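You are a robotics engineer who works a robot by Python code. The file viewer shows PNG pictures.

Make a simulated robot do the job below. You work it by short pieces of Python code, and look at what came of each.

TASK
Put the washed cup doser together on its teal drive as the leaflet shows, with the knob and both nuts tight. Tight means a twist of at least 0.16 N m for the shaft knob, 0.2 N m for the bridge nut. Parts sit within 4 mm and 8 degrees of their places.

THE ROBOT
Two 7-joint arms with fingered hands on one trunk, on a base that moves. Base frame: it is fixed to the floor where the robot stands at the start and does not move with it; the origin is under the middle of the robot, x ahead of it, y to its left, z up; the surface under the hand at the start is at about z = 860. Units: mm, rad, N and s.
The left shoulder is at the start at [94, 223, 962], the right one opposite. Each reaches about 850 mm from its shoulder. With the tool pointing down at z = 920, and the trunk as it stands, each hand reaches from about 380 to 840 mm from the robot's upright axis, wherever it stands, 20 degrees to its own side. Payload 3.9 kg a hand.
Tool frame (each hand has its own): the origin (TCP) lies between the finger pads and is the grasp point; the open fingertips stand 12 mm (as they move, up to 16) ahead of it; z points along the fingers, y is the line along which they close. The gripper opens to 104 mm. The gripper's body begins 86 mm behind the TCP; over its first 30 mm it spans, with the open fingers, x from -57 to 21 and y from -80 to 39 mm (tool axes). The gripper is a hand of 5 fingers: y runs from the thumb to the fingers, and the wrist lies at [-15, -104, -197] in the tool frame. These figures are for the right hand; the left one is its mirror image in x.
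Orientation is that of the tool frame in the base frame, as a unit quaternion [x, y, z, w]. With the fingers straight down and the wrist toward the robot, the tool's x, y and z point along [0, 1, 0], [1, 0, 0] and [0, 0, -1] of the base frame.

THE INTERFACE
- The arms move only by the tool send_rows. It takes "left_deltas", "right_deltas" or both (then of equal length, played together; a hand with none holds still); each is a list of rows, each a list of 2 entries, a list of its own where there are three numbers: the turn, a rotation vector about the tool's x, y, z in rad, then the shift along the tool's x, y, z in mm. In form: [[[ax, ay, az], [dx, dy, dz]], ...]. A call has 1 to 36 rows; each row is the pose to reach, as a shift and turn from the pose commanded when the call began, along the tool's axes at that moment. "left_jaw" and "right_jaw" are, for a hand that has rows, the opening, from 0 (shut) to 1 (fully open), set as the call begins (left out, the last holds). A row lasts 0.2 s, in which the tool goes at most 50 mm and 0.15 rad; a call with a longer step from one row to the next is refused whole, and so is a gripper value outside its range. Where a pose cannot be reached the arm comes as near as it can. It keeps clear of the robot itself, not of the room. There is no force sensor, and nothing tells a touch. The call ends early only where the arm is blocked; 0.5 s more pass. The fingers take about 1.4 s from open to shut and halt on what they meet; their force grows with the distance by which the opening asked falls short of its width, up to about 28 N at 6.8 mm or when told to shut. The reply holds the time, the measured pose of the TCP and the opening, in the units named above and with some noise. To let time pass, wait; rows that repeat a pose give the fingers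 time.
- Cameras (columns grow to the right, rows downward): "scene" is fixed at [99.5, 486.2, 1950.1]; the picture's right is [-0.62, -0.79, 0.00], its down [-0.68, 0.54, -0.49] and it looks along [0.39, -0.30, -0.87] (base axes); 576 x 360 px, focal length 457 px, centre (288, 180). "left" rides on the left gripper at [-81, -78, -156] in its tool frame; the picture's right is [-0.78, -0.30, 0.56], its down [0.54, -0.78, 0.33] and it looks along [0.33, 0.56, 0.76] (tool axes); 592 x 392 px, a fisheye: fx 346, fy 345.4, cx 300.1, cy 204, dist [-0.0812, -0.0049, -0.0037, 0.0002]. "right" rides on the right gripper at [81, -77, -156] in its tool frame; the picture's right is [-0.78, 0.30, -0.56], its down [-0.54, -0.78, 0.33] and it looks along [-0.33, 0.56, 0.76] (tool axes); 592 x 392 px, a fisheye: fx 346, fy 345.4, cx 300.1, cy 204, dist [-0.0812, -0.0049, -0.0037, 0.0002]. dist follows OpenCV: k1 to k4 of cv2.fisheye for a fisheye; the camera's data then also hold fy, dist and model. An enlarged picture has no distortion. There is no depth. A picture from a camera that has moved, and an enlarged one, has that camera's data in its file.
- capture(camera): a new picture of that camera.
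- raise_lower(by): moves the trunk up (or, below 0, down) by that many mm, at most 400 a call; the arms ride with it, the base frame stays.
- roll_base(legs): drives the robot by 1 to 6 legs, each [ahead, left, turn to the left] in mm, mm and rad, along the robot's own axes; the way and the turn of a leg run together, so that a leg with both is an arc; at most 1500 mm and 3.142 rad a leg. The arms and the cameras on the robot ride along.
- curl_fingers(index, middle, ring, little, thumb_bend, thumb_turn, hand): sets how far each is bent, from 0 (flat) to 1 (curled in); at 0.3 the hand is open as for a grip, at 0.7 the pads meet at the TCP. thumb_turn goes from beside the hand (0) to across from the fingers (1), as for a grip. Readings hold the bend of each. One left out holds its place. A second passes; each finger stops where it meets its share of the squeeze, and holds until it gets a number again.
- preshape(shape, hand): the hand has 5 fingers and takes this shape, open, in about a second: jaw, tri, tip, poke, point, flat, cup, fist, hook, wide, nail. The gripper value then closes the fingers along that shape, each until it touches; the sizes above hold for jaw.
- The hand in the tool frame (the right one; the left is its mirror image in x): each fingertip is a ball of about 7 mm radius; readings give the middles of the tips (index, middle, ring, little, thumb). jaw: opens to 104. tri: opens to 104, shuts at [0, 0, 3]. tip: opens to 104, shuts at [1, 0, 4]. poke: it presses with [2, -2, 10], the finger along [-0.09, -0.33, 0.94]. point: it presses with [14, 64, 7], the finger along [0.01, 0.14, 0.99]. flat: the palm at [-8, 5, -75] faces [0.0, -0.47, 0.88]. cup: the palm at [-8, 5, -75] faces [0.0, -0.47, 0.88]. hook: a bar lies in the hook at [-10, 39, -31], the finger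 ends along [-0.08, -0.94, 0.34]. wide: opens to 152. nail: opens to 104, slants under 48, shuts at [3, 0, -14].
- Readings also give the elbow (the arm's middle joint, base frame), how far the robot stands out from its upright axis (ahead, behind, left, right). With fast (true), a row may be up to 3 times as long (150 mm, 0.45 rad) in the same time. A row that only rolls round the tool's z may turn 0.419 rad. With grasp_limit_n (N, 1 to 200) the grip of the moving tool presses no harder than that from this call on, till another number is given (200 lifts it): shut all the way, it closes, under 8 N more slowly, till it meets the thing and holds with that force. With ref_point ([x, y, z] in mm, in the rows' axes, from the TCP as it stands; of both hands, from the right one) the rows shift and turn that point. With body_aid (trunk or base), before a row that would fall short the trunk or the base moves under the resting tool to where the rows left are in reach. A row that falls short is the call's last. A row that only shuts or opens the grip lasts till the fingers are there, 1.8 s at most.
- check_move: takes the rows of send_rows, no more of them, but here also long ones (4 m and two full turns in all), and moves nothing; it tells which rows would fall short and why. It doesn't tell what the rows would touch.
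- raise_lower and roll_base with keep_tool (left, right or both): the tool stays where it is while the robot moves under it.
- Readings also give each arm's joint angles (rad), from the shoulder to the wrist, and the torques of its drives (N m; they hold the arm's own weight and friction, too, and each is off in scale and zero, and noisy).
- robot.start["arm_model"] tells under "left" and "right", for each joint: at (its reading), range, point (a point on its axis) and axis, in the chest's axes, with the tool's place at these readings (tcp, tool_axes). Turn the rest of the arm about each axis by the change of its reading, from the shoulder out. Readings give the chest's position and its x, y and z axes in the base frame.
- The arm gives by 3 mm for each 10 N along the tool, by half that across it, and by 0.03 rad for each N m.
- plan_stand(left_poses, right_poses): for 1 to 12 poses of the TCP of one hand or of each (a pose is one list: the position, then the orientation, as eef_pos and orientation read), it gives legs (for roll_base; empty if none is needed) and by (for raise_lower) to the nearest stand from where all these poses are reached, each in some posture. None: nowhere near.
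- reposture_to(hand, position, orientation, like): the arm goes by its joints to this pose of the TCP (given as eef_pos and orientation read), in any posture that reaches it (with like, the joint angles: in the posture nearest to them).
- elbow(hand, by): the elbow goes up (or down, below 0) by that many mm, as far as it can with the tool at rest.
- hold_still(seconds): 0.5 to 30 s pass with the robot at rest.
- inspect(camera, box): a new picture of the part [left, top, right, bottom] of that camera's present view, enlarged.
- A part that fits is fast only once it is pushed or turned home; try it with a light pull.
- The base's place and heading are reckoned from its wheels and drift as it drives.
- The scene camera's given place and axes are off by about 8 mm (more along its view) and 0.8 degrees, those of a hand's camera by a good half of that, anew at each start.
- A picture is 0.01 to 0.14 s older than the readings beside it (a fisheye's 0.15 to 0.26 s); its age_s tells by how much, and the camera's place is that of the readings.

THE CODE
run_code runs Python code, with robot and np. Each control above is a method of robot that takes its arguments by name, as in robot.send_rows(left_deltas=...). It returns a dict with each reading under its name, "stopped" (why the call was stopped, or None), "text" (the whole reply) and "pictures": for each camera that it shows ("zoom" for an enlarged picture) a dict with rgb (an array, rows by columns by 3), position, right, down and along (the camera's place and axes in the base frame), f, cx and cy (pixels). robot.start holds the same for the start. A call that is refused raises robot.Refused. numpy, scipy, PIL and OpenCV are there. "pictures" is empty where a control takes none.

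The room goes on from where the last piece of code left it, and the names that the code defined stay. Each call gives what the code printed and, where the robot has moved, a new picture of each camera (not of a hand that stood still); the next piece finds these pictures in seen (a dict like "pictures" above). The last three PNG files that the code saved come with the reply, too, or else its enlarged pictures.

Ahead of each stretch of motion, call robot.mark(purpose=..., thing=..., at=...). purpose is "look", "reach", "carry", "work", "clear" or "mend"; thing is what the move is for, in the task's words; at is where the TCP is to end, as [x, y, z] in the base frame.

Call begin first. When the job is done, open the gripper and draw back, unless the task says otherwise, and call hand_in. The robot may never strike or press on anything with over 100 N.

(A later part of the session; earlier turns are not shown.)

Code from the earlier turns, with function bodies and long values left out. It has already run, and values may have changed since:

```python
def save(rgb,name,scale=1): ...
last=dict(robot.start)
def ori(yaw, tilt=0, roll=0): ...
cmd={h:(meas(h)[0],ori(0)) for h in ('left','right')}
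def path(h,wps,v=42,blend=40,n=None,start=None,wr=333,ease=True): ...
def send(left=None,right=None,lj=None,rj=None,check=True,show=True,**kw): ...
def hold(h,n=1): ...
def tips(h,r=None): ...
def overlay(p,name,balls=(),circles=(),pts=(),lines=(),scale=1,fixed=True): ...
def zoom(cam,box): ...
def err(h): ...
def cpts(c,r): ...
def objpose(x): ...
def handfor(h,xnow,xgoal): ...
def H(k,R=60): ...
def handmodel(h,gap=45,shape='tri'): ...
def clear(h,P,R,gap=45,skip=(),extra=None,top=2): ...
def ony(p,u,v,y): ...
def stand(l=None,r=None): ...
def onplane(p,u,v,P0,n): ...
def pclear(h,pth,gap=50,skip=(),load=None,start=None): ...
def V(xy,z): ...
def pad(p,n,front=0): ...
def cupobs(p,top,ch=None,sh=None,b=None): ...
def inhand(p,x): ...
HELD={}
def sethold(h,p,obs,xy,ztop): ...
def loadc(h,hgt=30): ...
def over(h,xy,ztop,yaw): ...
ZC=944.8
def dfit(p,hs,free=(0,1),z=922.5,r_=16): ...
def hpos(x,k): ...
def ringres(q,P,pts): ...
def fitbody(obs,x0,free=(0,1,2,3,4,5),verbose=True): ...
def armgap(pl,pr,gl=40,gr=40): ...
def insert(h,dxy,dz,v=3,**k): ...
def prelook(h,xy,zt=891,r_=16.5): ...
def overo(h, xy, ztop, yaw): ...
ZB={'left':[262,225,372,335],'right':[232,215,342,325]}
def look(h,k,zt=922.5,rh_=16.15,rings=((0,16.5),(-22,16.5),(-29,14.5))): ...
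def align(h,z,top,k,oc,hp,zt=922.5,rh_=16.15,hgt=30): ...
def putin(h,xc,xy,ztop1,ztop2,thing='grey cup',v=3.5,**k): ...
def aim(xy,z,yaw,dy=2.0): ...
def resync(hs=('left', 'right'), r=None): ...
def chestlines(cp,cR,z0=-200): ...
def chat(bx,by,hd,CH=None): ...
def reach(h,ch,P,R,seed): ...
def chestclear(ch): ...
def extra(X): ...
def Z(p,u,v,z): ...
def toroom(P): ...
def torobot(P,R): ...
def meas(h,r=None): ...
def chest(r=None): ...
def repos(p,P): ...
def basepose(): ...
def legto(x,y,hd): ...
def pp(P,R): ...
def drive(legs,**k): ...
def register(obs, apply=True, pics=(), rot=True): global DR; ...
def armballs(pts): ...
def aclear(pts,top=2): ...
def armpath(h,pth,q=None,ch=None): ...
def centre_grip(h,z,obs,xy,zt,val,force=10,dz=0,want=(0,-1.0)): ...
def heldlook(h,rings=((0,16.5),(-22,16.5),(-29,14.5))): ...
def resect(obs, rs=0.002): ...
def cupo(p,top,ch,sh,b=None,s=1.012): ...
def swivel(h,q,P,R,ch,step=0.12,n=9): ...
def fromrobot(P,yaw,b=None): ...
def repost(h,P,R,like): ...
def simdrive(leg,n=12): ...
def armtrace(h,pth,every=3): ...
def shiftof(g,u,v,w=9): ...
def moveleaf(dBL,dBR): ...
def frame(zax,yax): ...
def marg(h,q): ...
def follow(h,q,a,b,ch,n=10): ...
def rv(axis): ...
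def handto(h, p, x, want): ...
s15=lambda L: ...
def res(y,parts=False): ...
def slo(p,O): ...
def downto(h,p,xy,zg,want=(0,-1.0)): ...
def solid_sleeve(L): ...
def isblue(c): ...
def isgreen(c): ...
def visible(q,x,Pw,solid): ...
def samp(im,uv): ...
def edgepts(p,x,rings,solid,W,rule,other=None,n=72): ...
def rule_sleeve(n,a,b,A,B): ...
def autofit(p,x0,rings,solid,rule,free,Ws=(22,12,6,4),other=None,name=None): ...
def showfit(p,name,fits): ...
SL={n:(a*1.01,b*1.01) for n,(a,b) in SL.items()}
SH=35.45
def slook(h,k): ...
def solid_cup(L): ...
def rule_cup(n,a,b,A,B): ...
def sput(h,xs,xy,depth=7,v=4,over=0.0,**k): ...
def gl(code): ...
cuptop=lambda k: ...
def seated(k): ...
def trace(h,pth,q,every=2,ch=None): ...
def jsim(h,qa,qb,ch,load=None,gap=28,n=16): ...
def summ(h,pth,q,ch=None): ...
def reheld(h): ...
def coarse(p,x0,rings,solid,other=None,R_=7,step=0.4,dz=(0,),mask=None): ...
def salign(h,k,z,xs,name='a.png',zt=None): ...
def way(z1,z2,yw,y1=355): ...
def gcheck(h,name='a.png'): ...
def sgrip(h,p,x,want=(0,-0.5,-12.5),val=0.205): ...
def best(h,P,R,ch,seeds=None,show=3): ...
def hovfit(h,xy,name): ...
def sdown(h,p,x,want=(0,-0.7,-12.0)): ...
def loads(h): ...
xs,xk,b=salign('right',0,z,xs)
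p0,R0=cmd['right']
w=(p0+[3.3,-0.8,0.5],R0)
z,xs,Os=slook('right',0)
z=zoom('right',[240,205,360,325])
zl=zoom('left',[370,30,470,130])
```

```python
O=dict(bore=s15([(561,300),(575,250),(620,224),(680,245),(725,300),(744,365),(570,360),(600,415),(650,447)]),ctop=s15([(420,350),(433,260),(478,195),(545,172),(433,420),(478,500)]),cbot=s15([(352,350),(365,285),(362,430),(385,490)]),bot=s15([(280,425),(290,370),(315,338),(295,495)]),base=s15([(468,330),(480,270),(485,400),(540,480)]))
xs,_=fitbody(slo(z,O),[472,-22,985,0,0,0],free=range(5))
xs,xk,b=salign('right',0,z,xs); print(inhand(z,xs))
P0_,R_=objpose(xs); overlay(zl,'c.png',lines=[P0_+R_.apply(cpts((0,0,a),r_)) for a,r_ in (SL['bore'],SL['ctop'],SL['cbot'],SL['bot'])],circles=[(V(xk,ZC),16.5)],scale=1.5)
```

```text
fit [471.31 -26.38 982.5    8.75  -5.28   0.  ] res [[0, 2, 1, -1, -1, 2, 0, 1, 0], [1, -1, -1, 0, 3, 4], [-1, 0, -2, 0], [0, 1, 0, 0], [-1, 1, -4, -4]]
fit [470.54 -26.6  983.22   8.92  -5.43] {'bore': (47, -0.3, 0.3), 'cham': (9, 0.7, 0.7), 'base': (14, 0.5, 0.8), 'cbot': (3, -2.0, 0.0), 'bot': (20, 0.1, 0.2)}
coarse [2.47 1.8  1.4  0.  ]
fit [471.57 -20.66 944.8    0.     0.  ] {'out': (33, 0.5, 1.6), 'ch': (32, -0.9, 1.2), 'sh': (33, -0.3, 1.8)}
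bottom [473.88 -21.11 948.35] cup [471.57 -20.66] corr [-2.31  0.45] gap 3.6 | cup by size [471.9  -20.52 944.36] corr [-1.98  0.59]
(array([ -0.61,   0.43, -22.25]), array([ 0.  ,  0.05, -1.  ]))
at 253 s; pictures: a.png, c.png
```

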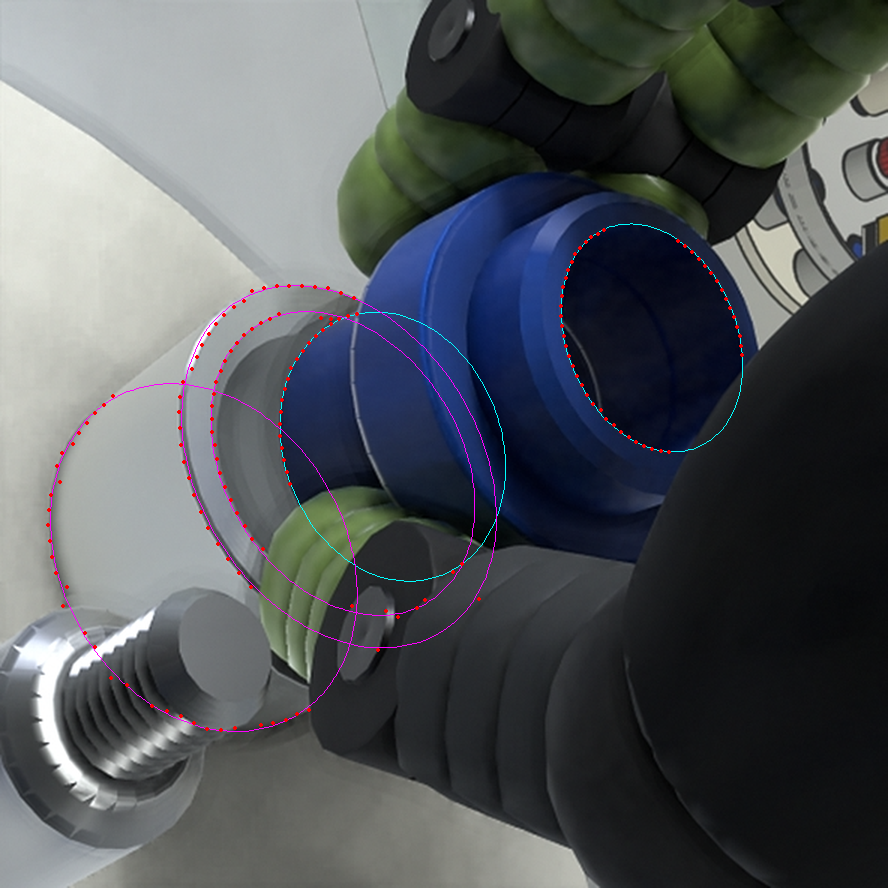

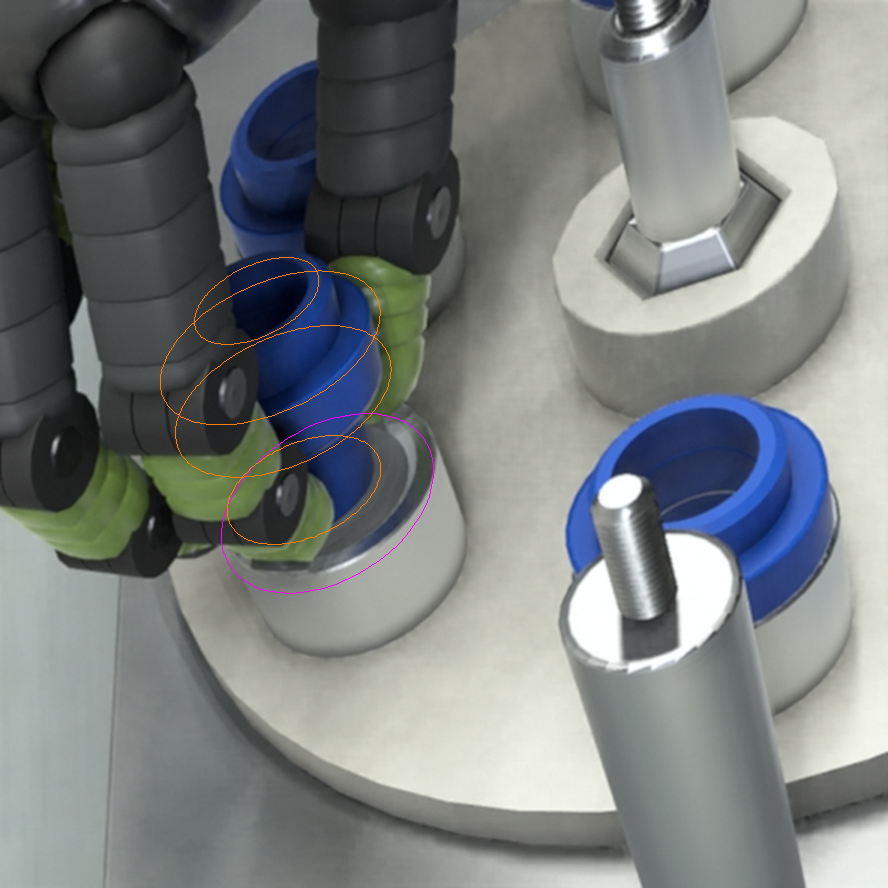

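```python
HELD['right']=inhand(z,xs)
w=handfor('right',xs,[xk[0],xk[1],ZC+SH+2.5,0,0,0]); w=(w[0]+[0,0,1.5],w[1]); print(w[0],cmd['right'][0])
pr=path('right',[w],n=3,ease=False); pclear('right',pr,23,skip=('c0',))
robot.mark(purpose='mend',thing='blue sleeve',at=w[0].tolist())
r=send(right=pr)
ZB2=[240,205,360,325]
z=zoom('right',ZB2); top=z['tcp']+z['Rt'].apply(HELD['right'][0]); xs,O=autofit(z,[*top,0,0,0],SL,solid_sleeve,rule_sleeve,range(5)); xs,xk,b=salign('right',0,z,xs); print(inhand(z,xs))
zl=zoom('left',[370,30,470,130]); save(zl['rgb'],'c.png',scale=1.5)
```

```text
[470.53 -18.88 958.03] [471.96 -20.77 957.61]
right 3 rows, clear [(16.2, 'shaft', 0), (18.2, 'sc5', 0), (18.6, 's5', 0), (23.1, 'hub', 2)]
clock 254.4 stopped None base [130.7, -190.1, 0.411] chest [141.6, -183.5, 1080.5]
left [ 517.63  200.52 1068.7 ] err [2.63 0.52 0.7 ] [ 0.02 -0.11 -0.14] gap 44.3 q [ 2.03  0.8  -1.47  1.33  2.24 -1.54 -0.87]
right [472.84 -18.74 958.9 ] err [2.31 0.13 0.87] [-0.    0.02 -0.17] gap 21.9 q [ 1.9   0.47 -1.47  2.25  1.15 -1.39  1.28]
fit [471.72 -21.8  982.69   0.45  -3.63] {'bore': (37, -0.1, 0.2), 'cham': (9, 0.2, 0.2), 'base': (13, 0.7, 0.4), 'ctop': (3, -0.4, 1.7), 'cbot': (5, -2.7, 0.6), 'bot': (15, 0.3, 0.3)}
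fit [471.76 -21.79 982.62   0.45  -3.66] {'bore': (37, -0.1, 0.2), 'cham': (9, 0.2, 0.2), 'base': (13, 0.7, 0.4), 'ctop': (3, -0.3, 1.7), 'cbot': (5, -2.6, 0.6), 'bot': (15, 0.2, 0.2)}
coarse [2.7 1.4 0.2 0. ]
fit [471.03 -21.92 944.8    0.     0.  ] {'out': (34, 0.8, 2.1), 'ch': (29, -0.8, 1.8), 'sh': (36, -0.4, 1.7)}
bottom [474.02 -21.51 947.24] cup [471.03 -21.92] corr [-2.99 -0.42] gap 2.4 | cup by size [471.46 -21.82 944.06] corr [-2.56 -0.31]
(array([ -0.41,  -0.83, -23.78]), array([ 0.04,  0.01, -1.  ]))
at 254 s; pictures: scene, right, a.png, c.png
```

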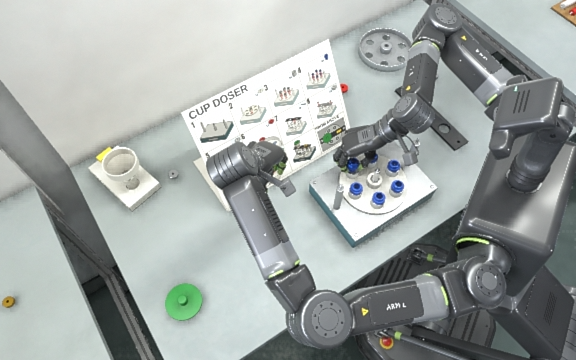

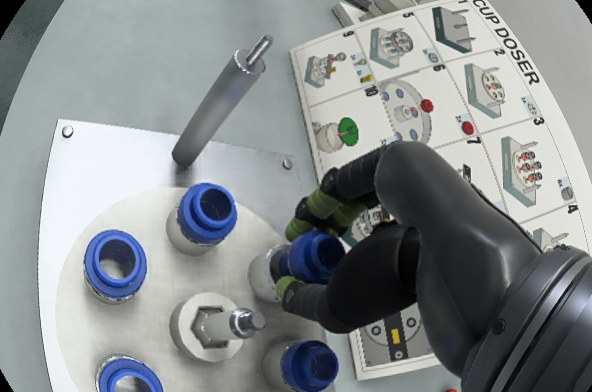

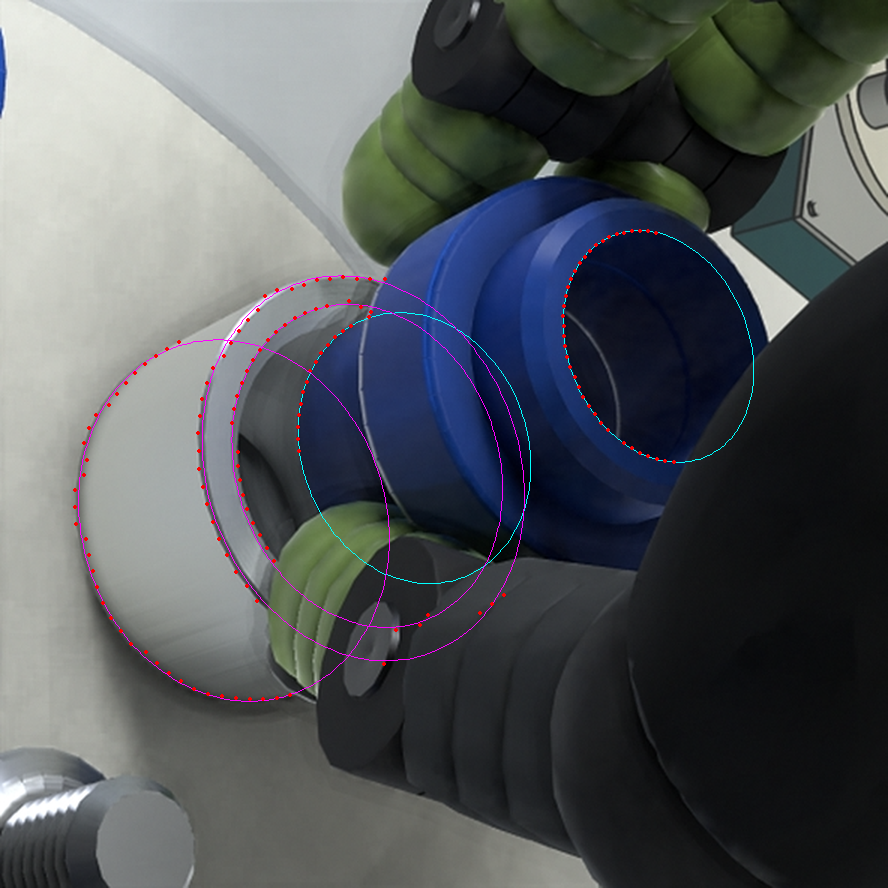

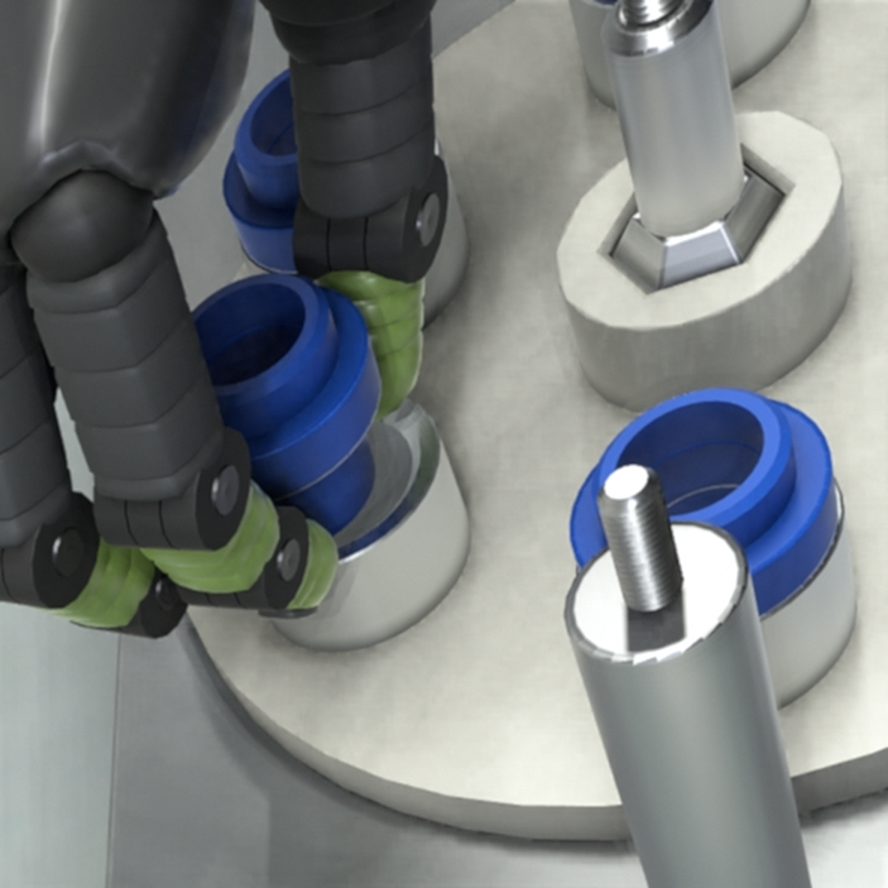

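```python
HELD['right']=inhand(z,xs)
w=handfor('right',xs,[xk[0]+0.0,xk[1],ZC+SH+0.3,0,0,0]); w=(w[0]+[-0.3,0,0],w[1]); print(w[0],cmd['right'][0])
robot.mark(purpose='carry',thing='blue sleeve',at=w[0].tolist())
r=send(right=[(w[0]+[0,0,2],w[1]),w])
z=zoom('right',ZB2); top=z['tcp']+z['Rt'].apply(HELD['right'][0]); xs,O=autofit(z,[*top,0,0,0],SL,solid_sleeve,rule_sleeve,range(5)); xs,xk,b=salign('right',0,z,xs); print(inhand(z,xs))
zl=zoom('left',[370,30,470,130]); save(zl['rgb'],'c.png',scale=1.5)
```

```text
[467.93 -19.21 956.07] [470.53 -18.88 958.03]
clock 255.3 stopped None base [130.6, -190.1, 0.411] chest [141.6, -183.6, 1080.6]
left [ 517.32  200.43 1068.9 ] err [2.32 0.43 0.9 ] [ 0.02 -0.11 -0.14] gap 44.3 q [ 2.03  0.8  -1.47  1.33  2.24 -1.54 -0.87]
right [470.04 -18.71 959.5 ] err [2.11 0.49 3.43] [ 0.14 -0.05 -0.1 ] gap 21.0 q [ 1.89  0.49 -1.45  2.23  1.21 -1.37  1.26]
fit [469.57 -21.11 982.61  -2.01  -0.45] {'bore': (40, -0.2, 0.3), 'cham': (9, 0.3, 0.5), 'base': (16, 0.7, 0.5), 'ctop': (3, 0.3, 1.7), 'cbot': (5, -2.7, 0.5), 'bot': (13, 0.2, 0.3)}
fit [469.52 -21.12 982.67  -2.05  -0.45] {'bore': (40, -0.2, 0.3), 'cham': (9, 0.3, 0.4), 'base': (16, 0.7, 0.5), 'ctop': (3, 0.2, 1.7), 'cbot': (5, -2.6, 0.4), 'bot': (13, 0.2, 0.3)}
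coarse [2.48 0.6  0.2  0.  ]
fit [469.62 -21.84 944.8    0.     0.  ] {'out': (28, 0.3, 1.8), 'ch': (19, -0.6, 0.7), 'sh': (35, -0.6, 1.6)}
bottom [469.8  -22.39 947.24] cup [469.62 -21.84] corr [-0.18  0.56] gap 2.4 | cup by size [470.68 -21.57 942.77] corr [0.88 0.82]
(array([  0.15,  -0.32, -23.3 ]), array([ 0.07,  0.04, -1.  ]))
at 255 s; pictures: scene, a.png, c.png
```

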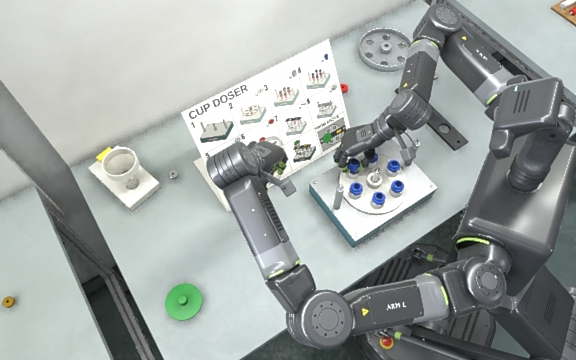

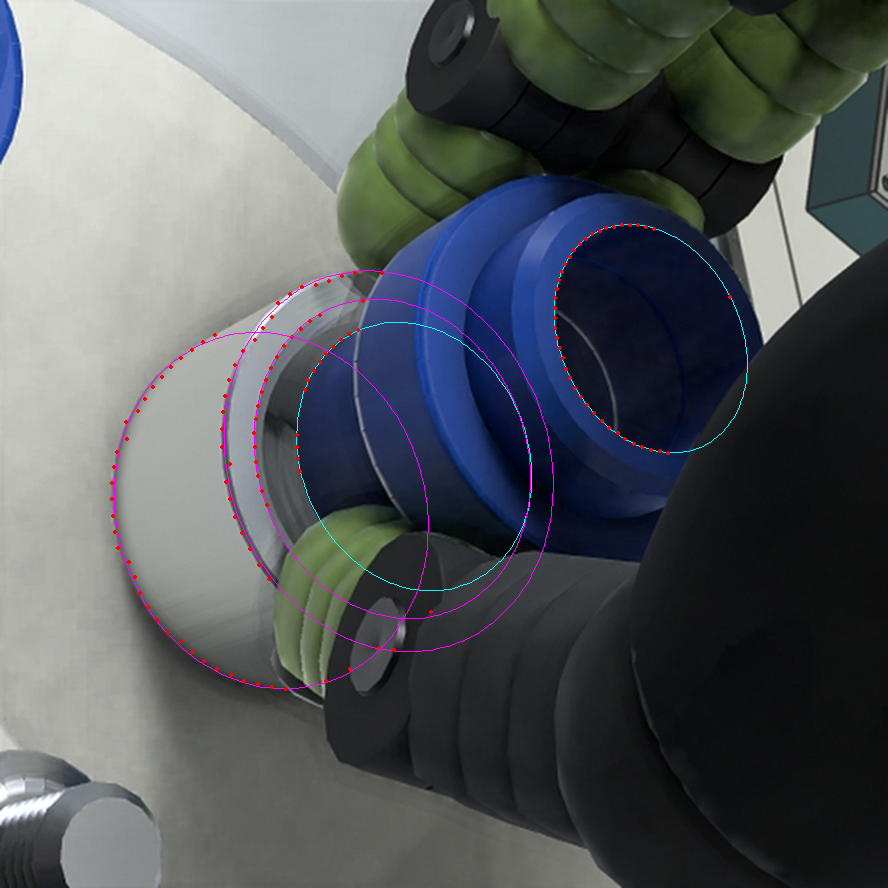

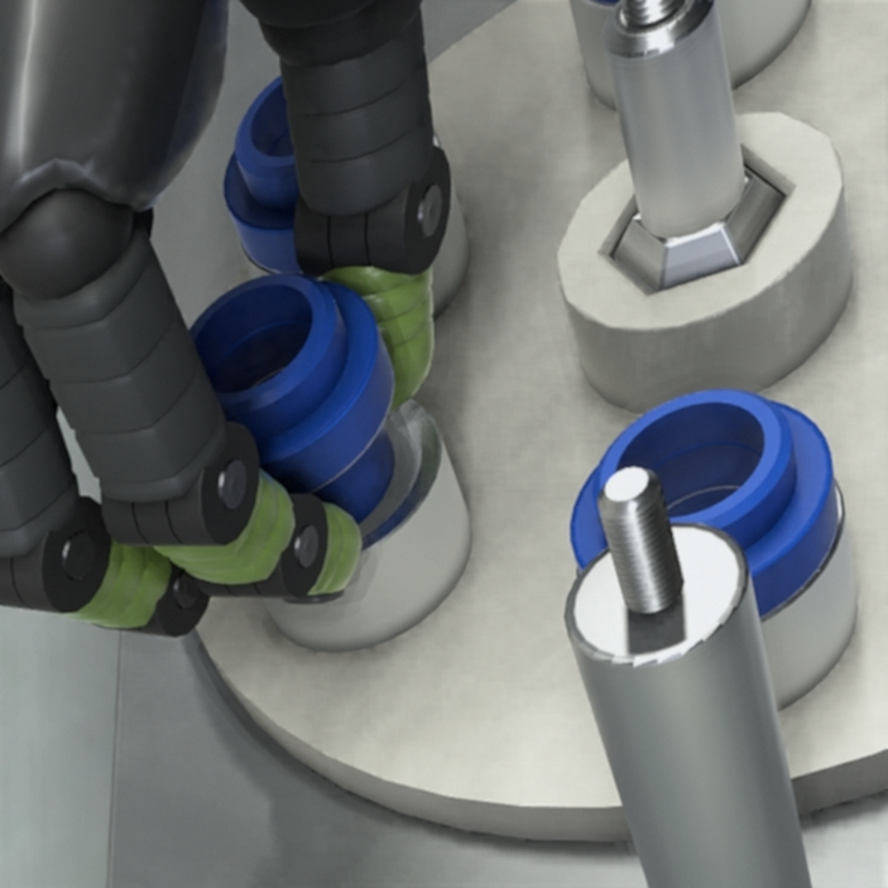

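```python
p0,R0=cmd['right']; w=(p0+[0.2,0.3,-3.3],R0)
r=send(right=[w],show=False); print(err('right'),tips('right')[[0,1,4]])
z=zoom('right',ZB2); top=z['tcp']+z['Rt'].apply(HELD['right'][0]); xs,O=autofit(z,[*top,0,0,0],SL,solid_sleeve,rule_sleeve,range(5)); xs,xk,b=salign('right',0,z,xs)
if np.linalg.norm(xk[:2]-b[:2])<1.6:
    r=send(right=hold('right',3),rj=0.41,check=False)
    z=zoom('right',ZB2); save(z['rgb'],'b.png')
zl=zoom('left',[370,0,540,150]); save(zl['rgb'],'c.png',scale=1.5)
```

```text
[ 1.81 -0.21  4.53] [[471.42  -3.4  953.56]
 [485.75 -10.94 952.39]
 [460.61 -35.89 956.03]]
fit [468.93 -19.52 981.78  -5.88  -2.81] {'bore': (40, -0.2, 0.2), 'cham': (9, 0.2, 0.5), 'base': (15, 0.8, 0.4), 'ctop': (3, 0.7, 0.5), 'cbot': (4, -2.3, 0.4), 'bot': (7, 0.2, 0.5)}
fit [468.96 -19.51 981.75  -5.91  -2.79] {'bore': (40, -0.2, 0.3), 'cham': (9, 0.2, 0.5), 'base': (15, 0.8, 0.4), 'ctop': (3, 0.4, 0.5), 'cbot': (4, -2.5, 0.4), 'bot': (8, 0.2, 0.5)}
coarse [ 2.42  1.4  -0.2   0.  ]
fit [470.55 -22.35 944.8    0.     0.  ] {'out': (24, 0.7, 1.9), 'ch': (20, 0.2, 1.1), 'sh': (34, -1.1, 1.5)}
bottom [470.68 -23.16 946.53] cup [470.55 -22.35] corr [-0.12  0.81] gap 1.7 | cup by size [471.89 -22.06 942.23] corr [1.22 1.1 ]
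clock 257.8 stopped None base [130.6, -190.1, 0.411] chest [141.0, -183.9, 1079.7]
left [ 517.43  201.32 1068.2 ] err [2.43 1.32 0.2 ] [ 0.02 -0.11 -0.14] gap 44.3 q [ 2.03  0.8  -1.47  1.33  2.24 -1.54 -0.87]
right [470.26 -17.12 953.3 ] err [2.13 1.79 0.53] [-0.11 -0.09 -0.1 ] gap 43.6 q [ 1.88  0.48 -1.46  2.23  1.2  -1.36  1.27]
at 258 s; pictures: scene, right, a.png, b.png, c.png
```

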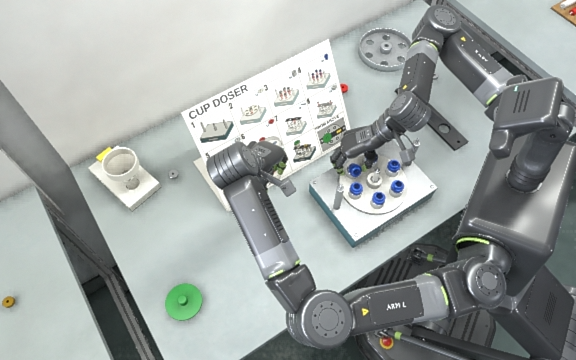

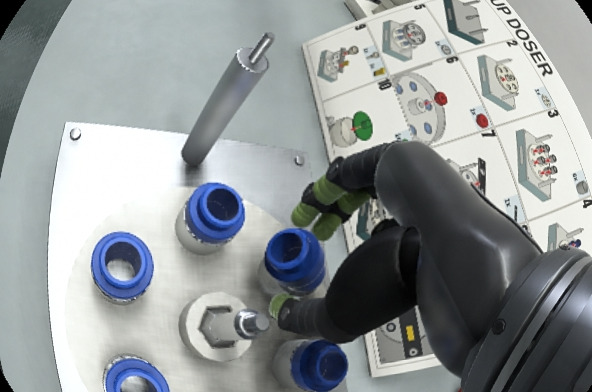

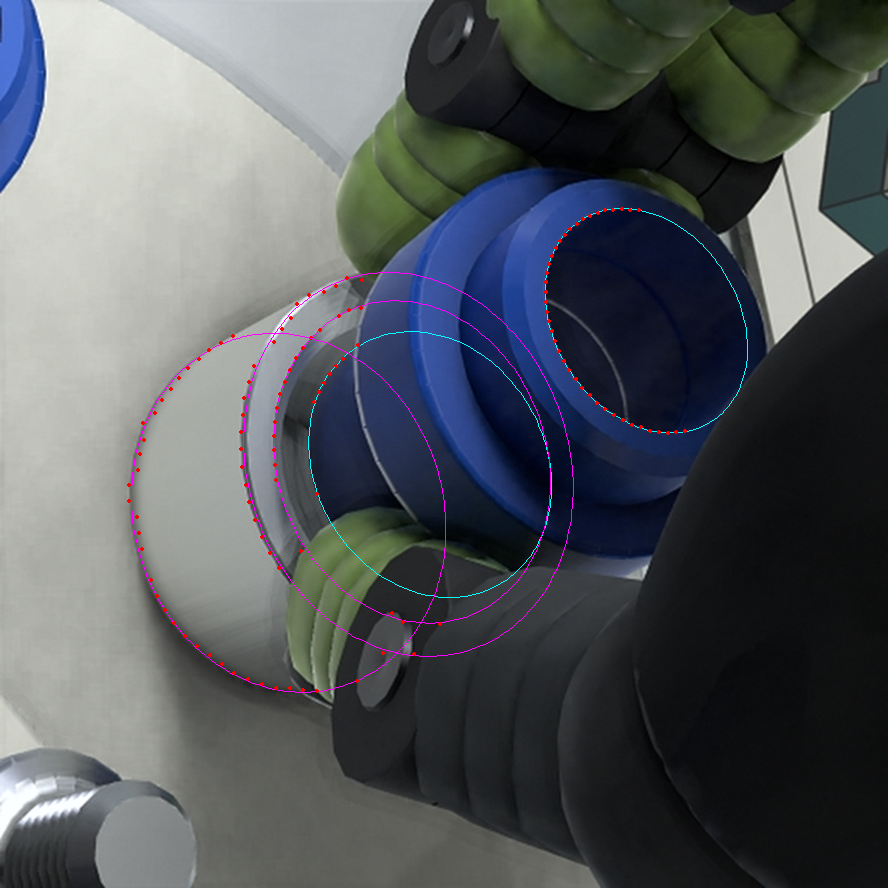

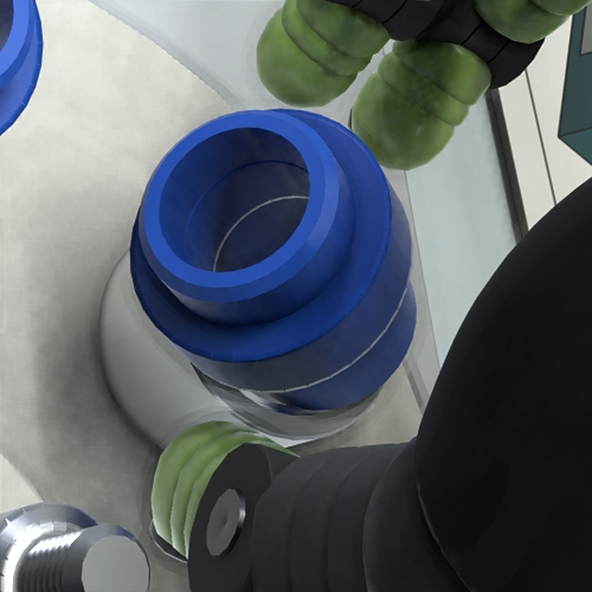

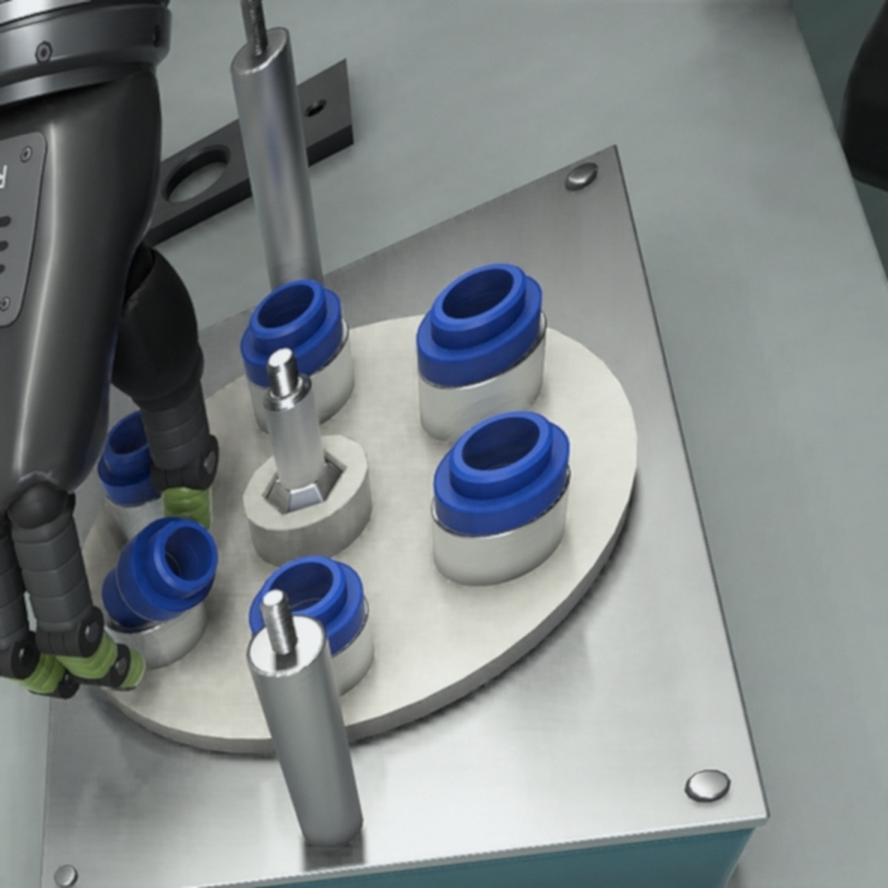

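```python
O=dict(bore=[(160,215),(185,160),(245,128),(295,145),(310,195),(285,245),(225,274),(175,258)],ctop=[(131,255),(160,325),(230,360),(310,340),(370,285),(390,210),(360,140),(290,109)],cbot=[(240,391),(300,387),(365,355),(405,300),(412,250)],bot=[(300,409),(350,405),(400,365),(416,315)])
xs,Rs=fitbody(slo(z,O),[455,-20,970,0,-40,0],free=range(5))
ax=Rs.apply([0,0,1]); print('axis',ax,np.degrees(np.arccos(ax[2])),'bottom',xs[:3]-ax*SH,'tcp',z['tcp'],tips('right')[[0,1,4]])
zl=zoom('left',[375,30,455,110])
P0_,R_=objpose(xs); overlay(zl,'c.png',lines=[P0_+R_.apply(cpts((0,0,a),r_)) for a,r_ in (SL['bore'],SL['ctop'],SL['cbot'],SL['bot'])],circles=[(V(xk,ZC),16.5)],scale=1.5); save(zl['rgb'],'b.png',scale=1.5)
zs=zoom('scene',[330,140,410,210]); save(zs['rgb'],'a.png',scale=1.5)
```

```text
fit [451.09 -12.1  966.91 -23.69 -45.33   0.  ] res [[1, -2, 1, 2, 1, 1, 3, 4], [0, -4, -1, -2, 0, -1, -1, 2], [1, -2, 0, 1, -1], [1, 0, 0, 0]]
axis [-0.69  0.36  0.63] 51.144374846445096 bottom [475.56 -24.89 944.67] tcp [469.91 -18.49 953.39] [[480.16  11.14 950.03]
 [493.93   1.42 948.73]
 [453.25 -41.05 949.3 ]]
at 258 s; pictures: c.png, b.png, a.png
```

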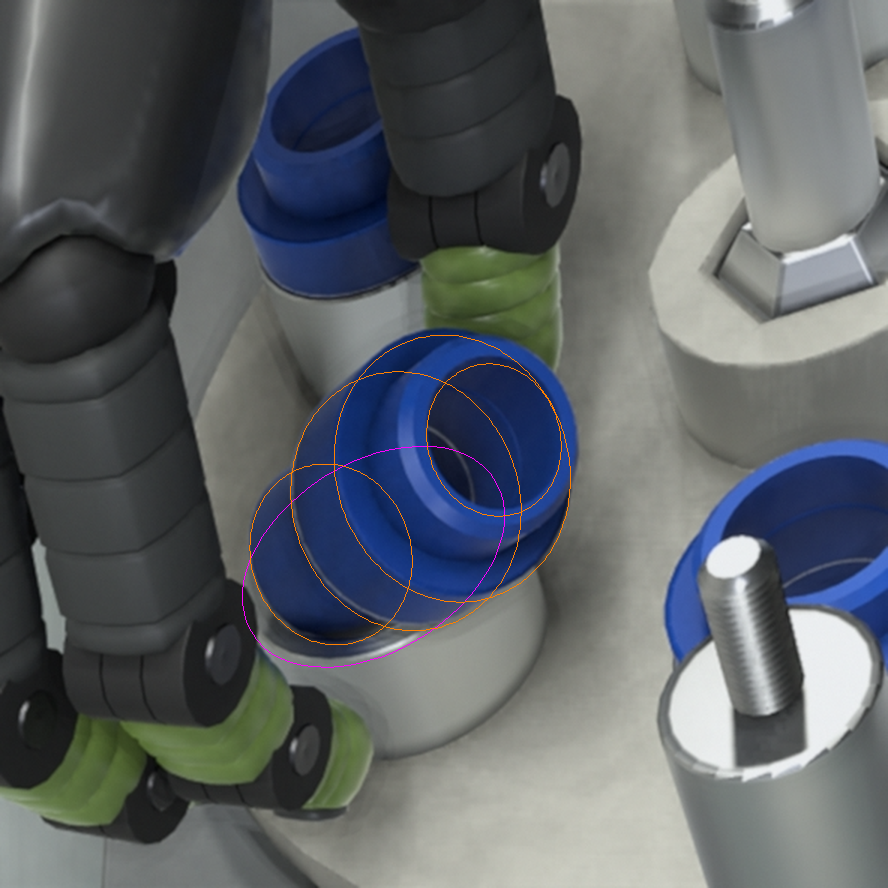

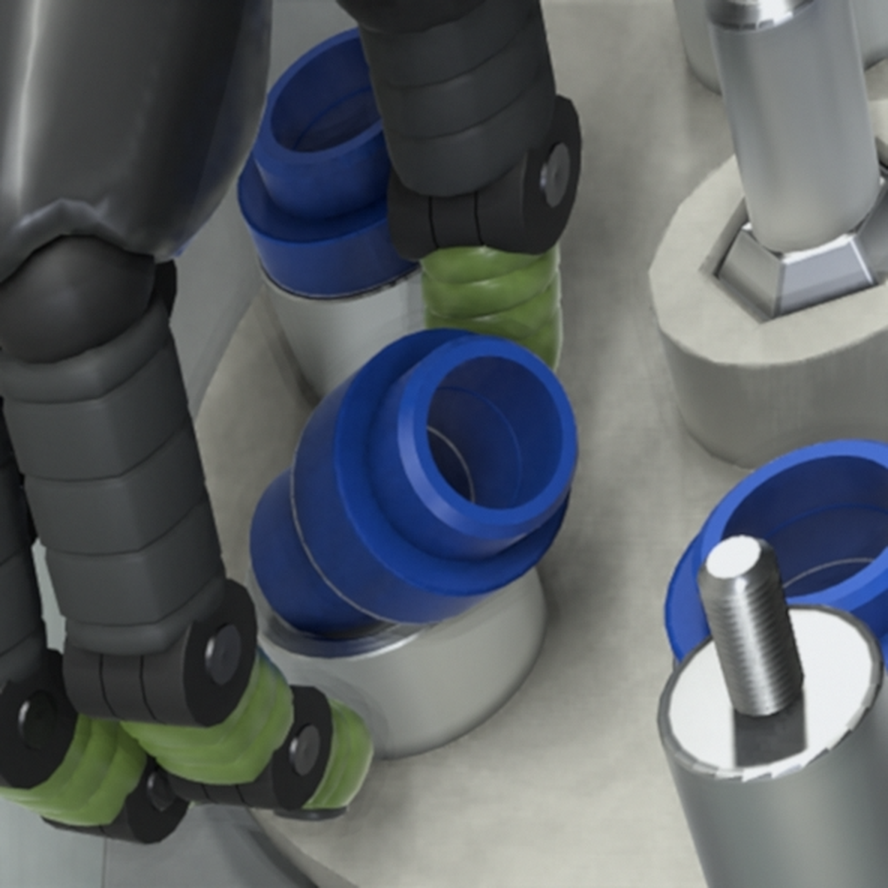

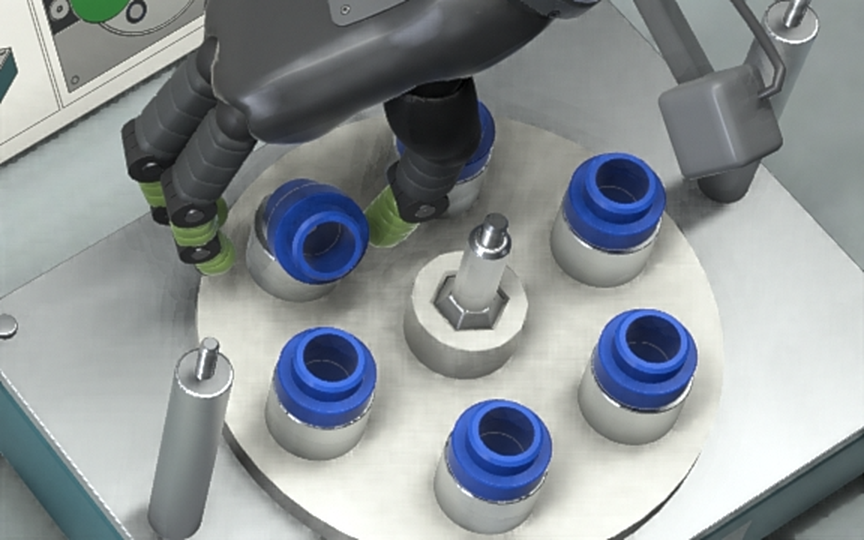

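```python
cc=xs[:3]-ax*12.9; az=np.degrees(np.arctan2(ax[1],ax[0])); print(cc,az,cmd['right'][1].apply([0,0,1]),cmd['right'][0],z['tcp'])
e=z['tcp']-cmd['right'][0]
for rl in (0,-8,-15,8):
    R=ori(az-90,0,rl); G=cc-R.apply([0,-0.3,3.2]); a_=R.inv().apply(ax)
    print(rl,G,'axis in hand',a_,clear('right',G,R,44,skip=('c0',),top=3))
    HELD['right']=(R.inv().apply(xs[:3]-G),a_)
    for yaw in (62,50,40):
        w=overo('right',H(0),ZC+SH-6,yaw); print('     ',yaw,w[0],clear('right',*w,44,skip=('c0',),top=2),best('right',*w,chest(),[last['right_joint angles']]))
```

```text
[459.99 -16.76 958.82] 152.40194578063654 [-0.03  0.03 -1.  ] [468.13 -18.91 952.77] [469.91 -18.49 953.39]
0 [460.13 -16.49 962.02] axis in hand [ 0.78  0.   -0.63] [(11.1, 'shaft'), (13.7, 'hub'), (20.7, 'sc5')]
      62 [471.76 -23.02 963.36] [(5.7, 's5'), (9.6, 'sc5')] (array([ 1.34,  0.78, -1.12,  2.06,  1.75, -0.85,  0.75]), 0, array([ 555., -484.,  995.]), [(67, 'nutR')])
      50 [471.52 -23.49 963.36] [(6.8, 's5'), (11.4, 'sc5')] (array([ 1.39,  0.85, -1.2 ,  2.21,  1.43, -0.75,  1.17]), 0, array([ 551., -503., 1010.]), [(83, 'nutR')])
      40 [471.25 -23.84 963.36] [(10.0, 's5'), (13.6, 'sc5')] (array([ 1.37,  0.86, -1.19,  2.33,  1.11, -0.82,  1.55]), 0, array([ 549., -506., 1006.]), [(61, 'studR')])
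-8 [459.74 -16.29 961.99] axis in hand [ 0.68  0.   -0.73] [(6.9, 'shaft'), (13.7, 'hub'), (20.8, 'sc5')]
      62 [471.49 -22.88 963.68] [(7.9, 's5'), (11.0, 'sc5')] (array([ 1.45,  0.77, -1.18,  2.09,  1.65, -0.9 ,  0.83]), 0, array([ 563., -476., 1018.]), [(89, 'nutR')])
      50 [471.29 -23.3  963.68] [(9.5, 's5'), (13.2, 'sc5')] (array([ 1.48,  0.81, -1.23,  2.22,  1.36, -0.88,  1.23]), 0, array([ 560., -488., 1027.]), [(81, 'studR')])
      40 [471.06 -23.6  963.68] [(12.9, 's5'), (16.3, 'hub')] (array([ 1.48,  0.81, -1.23,  2.33,  1.12, -0.96,  1.56]), 0, array([ 560., -487., 1026.]), [(59, 'studR')])
-15 [459.4  -16.11 961.91] axis in hand [ 0.59  0.   -0.81] [(3.0, 'shaft'), (13.6, 'hub'), (20.8, 'sc5')]
      62 [471.23 -22.74 963.93] [(9.4, 's5'), (11.7, 'sc5')] (array([ 1.53,  0.74, -1.23,  2.11,  1.57, -0.96,  0.89]), 0, array([ 569., -466., 1037.]), [(104, 'studR')])
      50 [471.06 -23.1  963.93] [(11.9, 's5'), (14.8, 'sc5')] (array([ 1.56,  0.76, -1.26,  2.23,  1.32, -0.98,  1.26]), 0, array([ 567., -473., 1044.]), [(78, 'studR')])
      40 [470.86 -23.37 963.93] [(15.4, 's5'), (16.3, 'hub')] (array([ 1.57,  0.75, -1.27,  2.32,  1.13, -1.08,  1.56]), 0, array([ 569., -468., 1047.]), [(60, 'studR')])
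8 [460.53 -16.7  961.99] axis in hand [ 0.86  0.   -0.51] [(13.7, 'hub'), (15.0, 'shaft'), (19.9, 'sc5')]
      62 [471.99 -23.14 962.99] [(3.5, 's5'), (8.0, 'sc5')] (array([ 1.22,  0.78, -1.04,  2.02,  1.85, -0.82,  0.67]), 0, array([ 545., -488.,  968.]), [(44, 'nutR')])
      50 [471.72 -23.66 962.99] [(4.1, 's5'), (9.2, 'sc5')] (array([ 1.3 ,  0.88, -1.18,  2.19,  1.53, -0.63,  1.09]), 0, array([ 541., -515.,  993.]), [(71, 'nutR')])
      40 [471.42 -24.03 962.99] [(6.3, 's5'), (10.7, 'sc5')] (array([ 1.27,  0.9 , -1.17,  2.31,  1.12, -0.67,  1.54]), 0, array([ 537., -522.,  990.]), [(66, 'postR')])
at 258 s; pictures: none, as the robot has not moved
```

```python
R=ori(62,0,-3); G=cc-R.apply([0,-0.3,3.2])-e*[0.7,0.7,0]
pr=path('right',[(G,R)],n=3,ease=False)
robot.mark(purpose='mend',thing='blue sleeve',at=G.tolist())
r=send(right=pr)
z=zoom('right',ZB['right']); x2,O=autofit(z,xs,SL,solid_sleeve,rule_sleeve,range(5),Ws=(30,18,12,6,4)); showfit(z,'a.png',[(x2,O,SL,(0,255,255))])
t_,a_=inhand(z,x2); print('collar centre in hand',t_-a_*12.9,a_)
```

```text
clock 258.9 stopped None base [130.6, -190.2, 0.411] chest [140.8, -183.8, 1079.7]
left [ 517.33  201.43 1068.  ] err [2.33 1.43 0.  ] [ 0.02 -0.11 -0.14] gap 44.3 q [ 2.03  0.8  -1.47  1.33  2.24 -1.54 -0.87]
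right [462.06 -17.03 963.2 ] err [ 3.32 -0.33  1.18] [-0.27 -0.24 -0.12] gap 43.2 q [ 1.92  0.43 -1.45  2.21  1.24 -1.39  1.15]
fit [449.8  -12.81 969.06 -23.09 -45.52] {'bore': (71, 0.2, 0.3), 'cham': (25, 0.5, 1.3), 'base': (7, 0.9, 2.2), 'ctop': (46, -0.4, 1.4), 'cbot': (7, -0.5, 1.8), 'bot': (21, 0.1, 0.3)}
collar centre in hand [ 2.4  -1.16  2.28] [ 0.74 -0.02 -0.67]
at 259 s; pictures: scene, right, a.png
```

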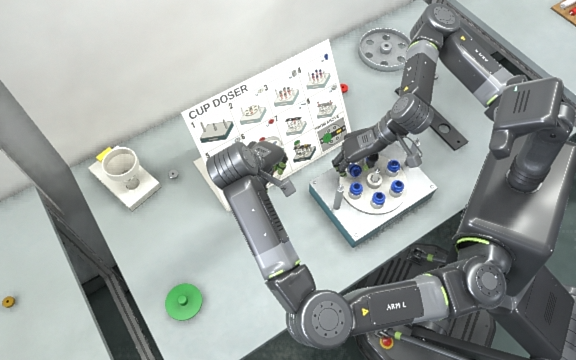

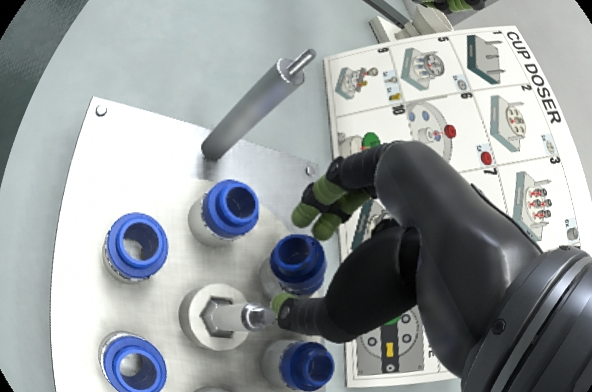

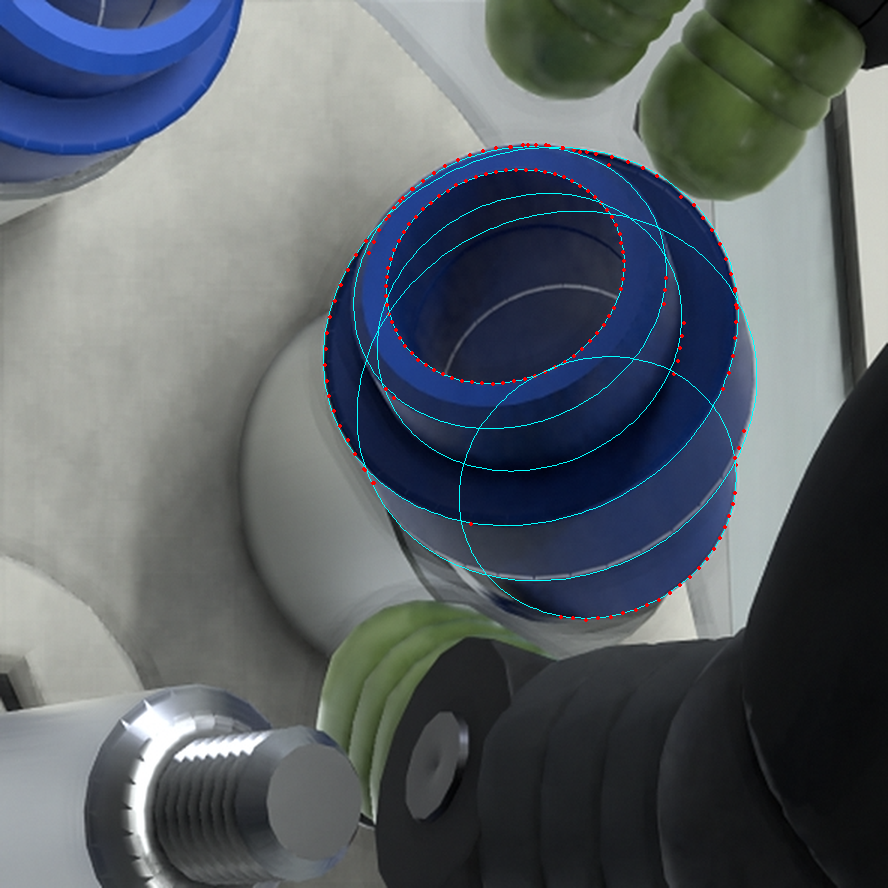

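```python
d=z['Rt'].apply(t_-a_*12.9-[-0.2,-0.5,3.0]); w=(cmd['right'][0]+d,cmd['right'][1]); print(d)
r=send(right=[w],show=False)
z=zoom('right',ZB['right']); x2,O=autofit(z,x2,SL,solid_sleeve,rule_sleeve,range(5),Ws=(30,18,12,6,4)); t_,a_=inhand(z,x2); c_=t_-a_*12.9; print('collar centre in hand',c_,a_)
if abs((c_-[0,0,3])@a_)<1.6 and np.linalg.norm(c_-[0,-0.5,3])<2.5:
    r=send(right=hold('right',4),rj=0.22,grasp_limit_n=14,check=False); print(r['right_fingertips'])
    z=zoom('right',ZB['right']); x2,O=autofit(z,x2,SL,solid_sleeve,rule_sleeve,range(5),Ws=(30,18,12,6,4)); t_,a_=inhand(z,x2); print('collar centre in hand',t_-a_*12.9,a_)
showfit(z,'a.png',[(x2,O,SL,(0,255,255))]); zl=zoom('left',[375,30,455,110]); save(zl['rgb'],'b.png')
```

```text
[-2.64  0.66  0.57]
fit [448.36 -13.06 968.47 -23.15 -45.54] {'bore': (70, 0.2, 0.3), 'cham': (25, 0.7, 1.3), 'base': (3, 0.2, 2.4), 'ctop': (46, -0.4, 1.5), 'cbot': (6, -0.8, 1.0), 'bot': (22, 0.2, 0.3)}
collar centre in hand [ 0.32 -1.12  2.9 ] [ 0.74 -0.02 -0.67]
clock 261.6 stopped None base [130.6, -190.1, 0.411] chest [140.9, -183.9, 1079.7]
left [ 517.43  201.32 1068.  ] err [2.43 1.32 0.  ] [ 0.02 -0.11 -0.14] gap 44.3 q [ 2.03  0.8  -1.47  1.33  2.24 -1.54 -0.87]
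right [458.47 -16.1  963.3 ] err [ 2.37 -0.05  0.71] [-0.24 -0.12 -0.12] gap 26.5 q [ 1.92  0.43 -1.45  2.22  1.24 -1.39  1.16]
[[8.9, 20.1, 4.1], [-9.3, 18.8, 3.4], [-23.9, -6.2, -64.6], [-36.6, -5.8, -69.8], [0.3, -19.9, 2.3]]
fit [447.28 -10.42 968.48 -23.72 -55.11] {'bore': (71, 0.1, 0.3), 'cham': (16, -0.1, 1.3), 'base': (5, 0.2, 1.4), 'ctop': (23, -0.3, 1.2), 'cbot': (4, -1.4, 1.6), 'bot': (7, 0.0, 0.9)}
collar centre in hand [1.35 1.22 1.36] [ 0.83 -0.08 -0.55]
at 262 s; pictures: scene, right, a.png, b.png
```

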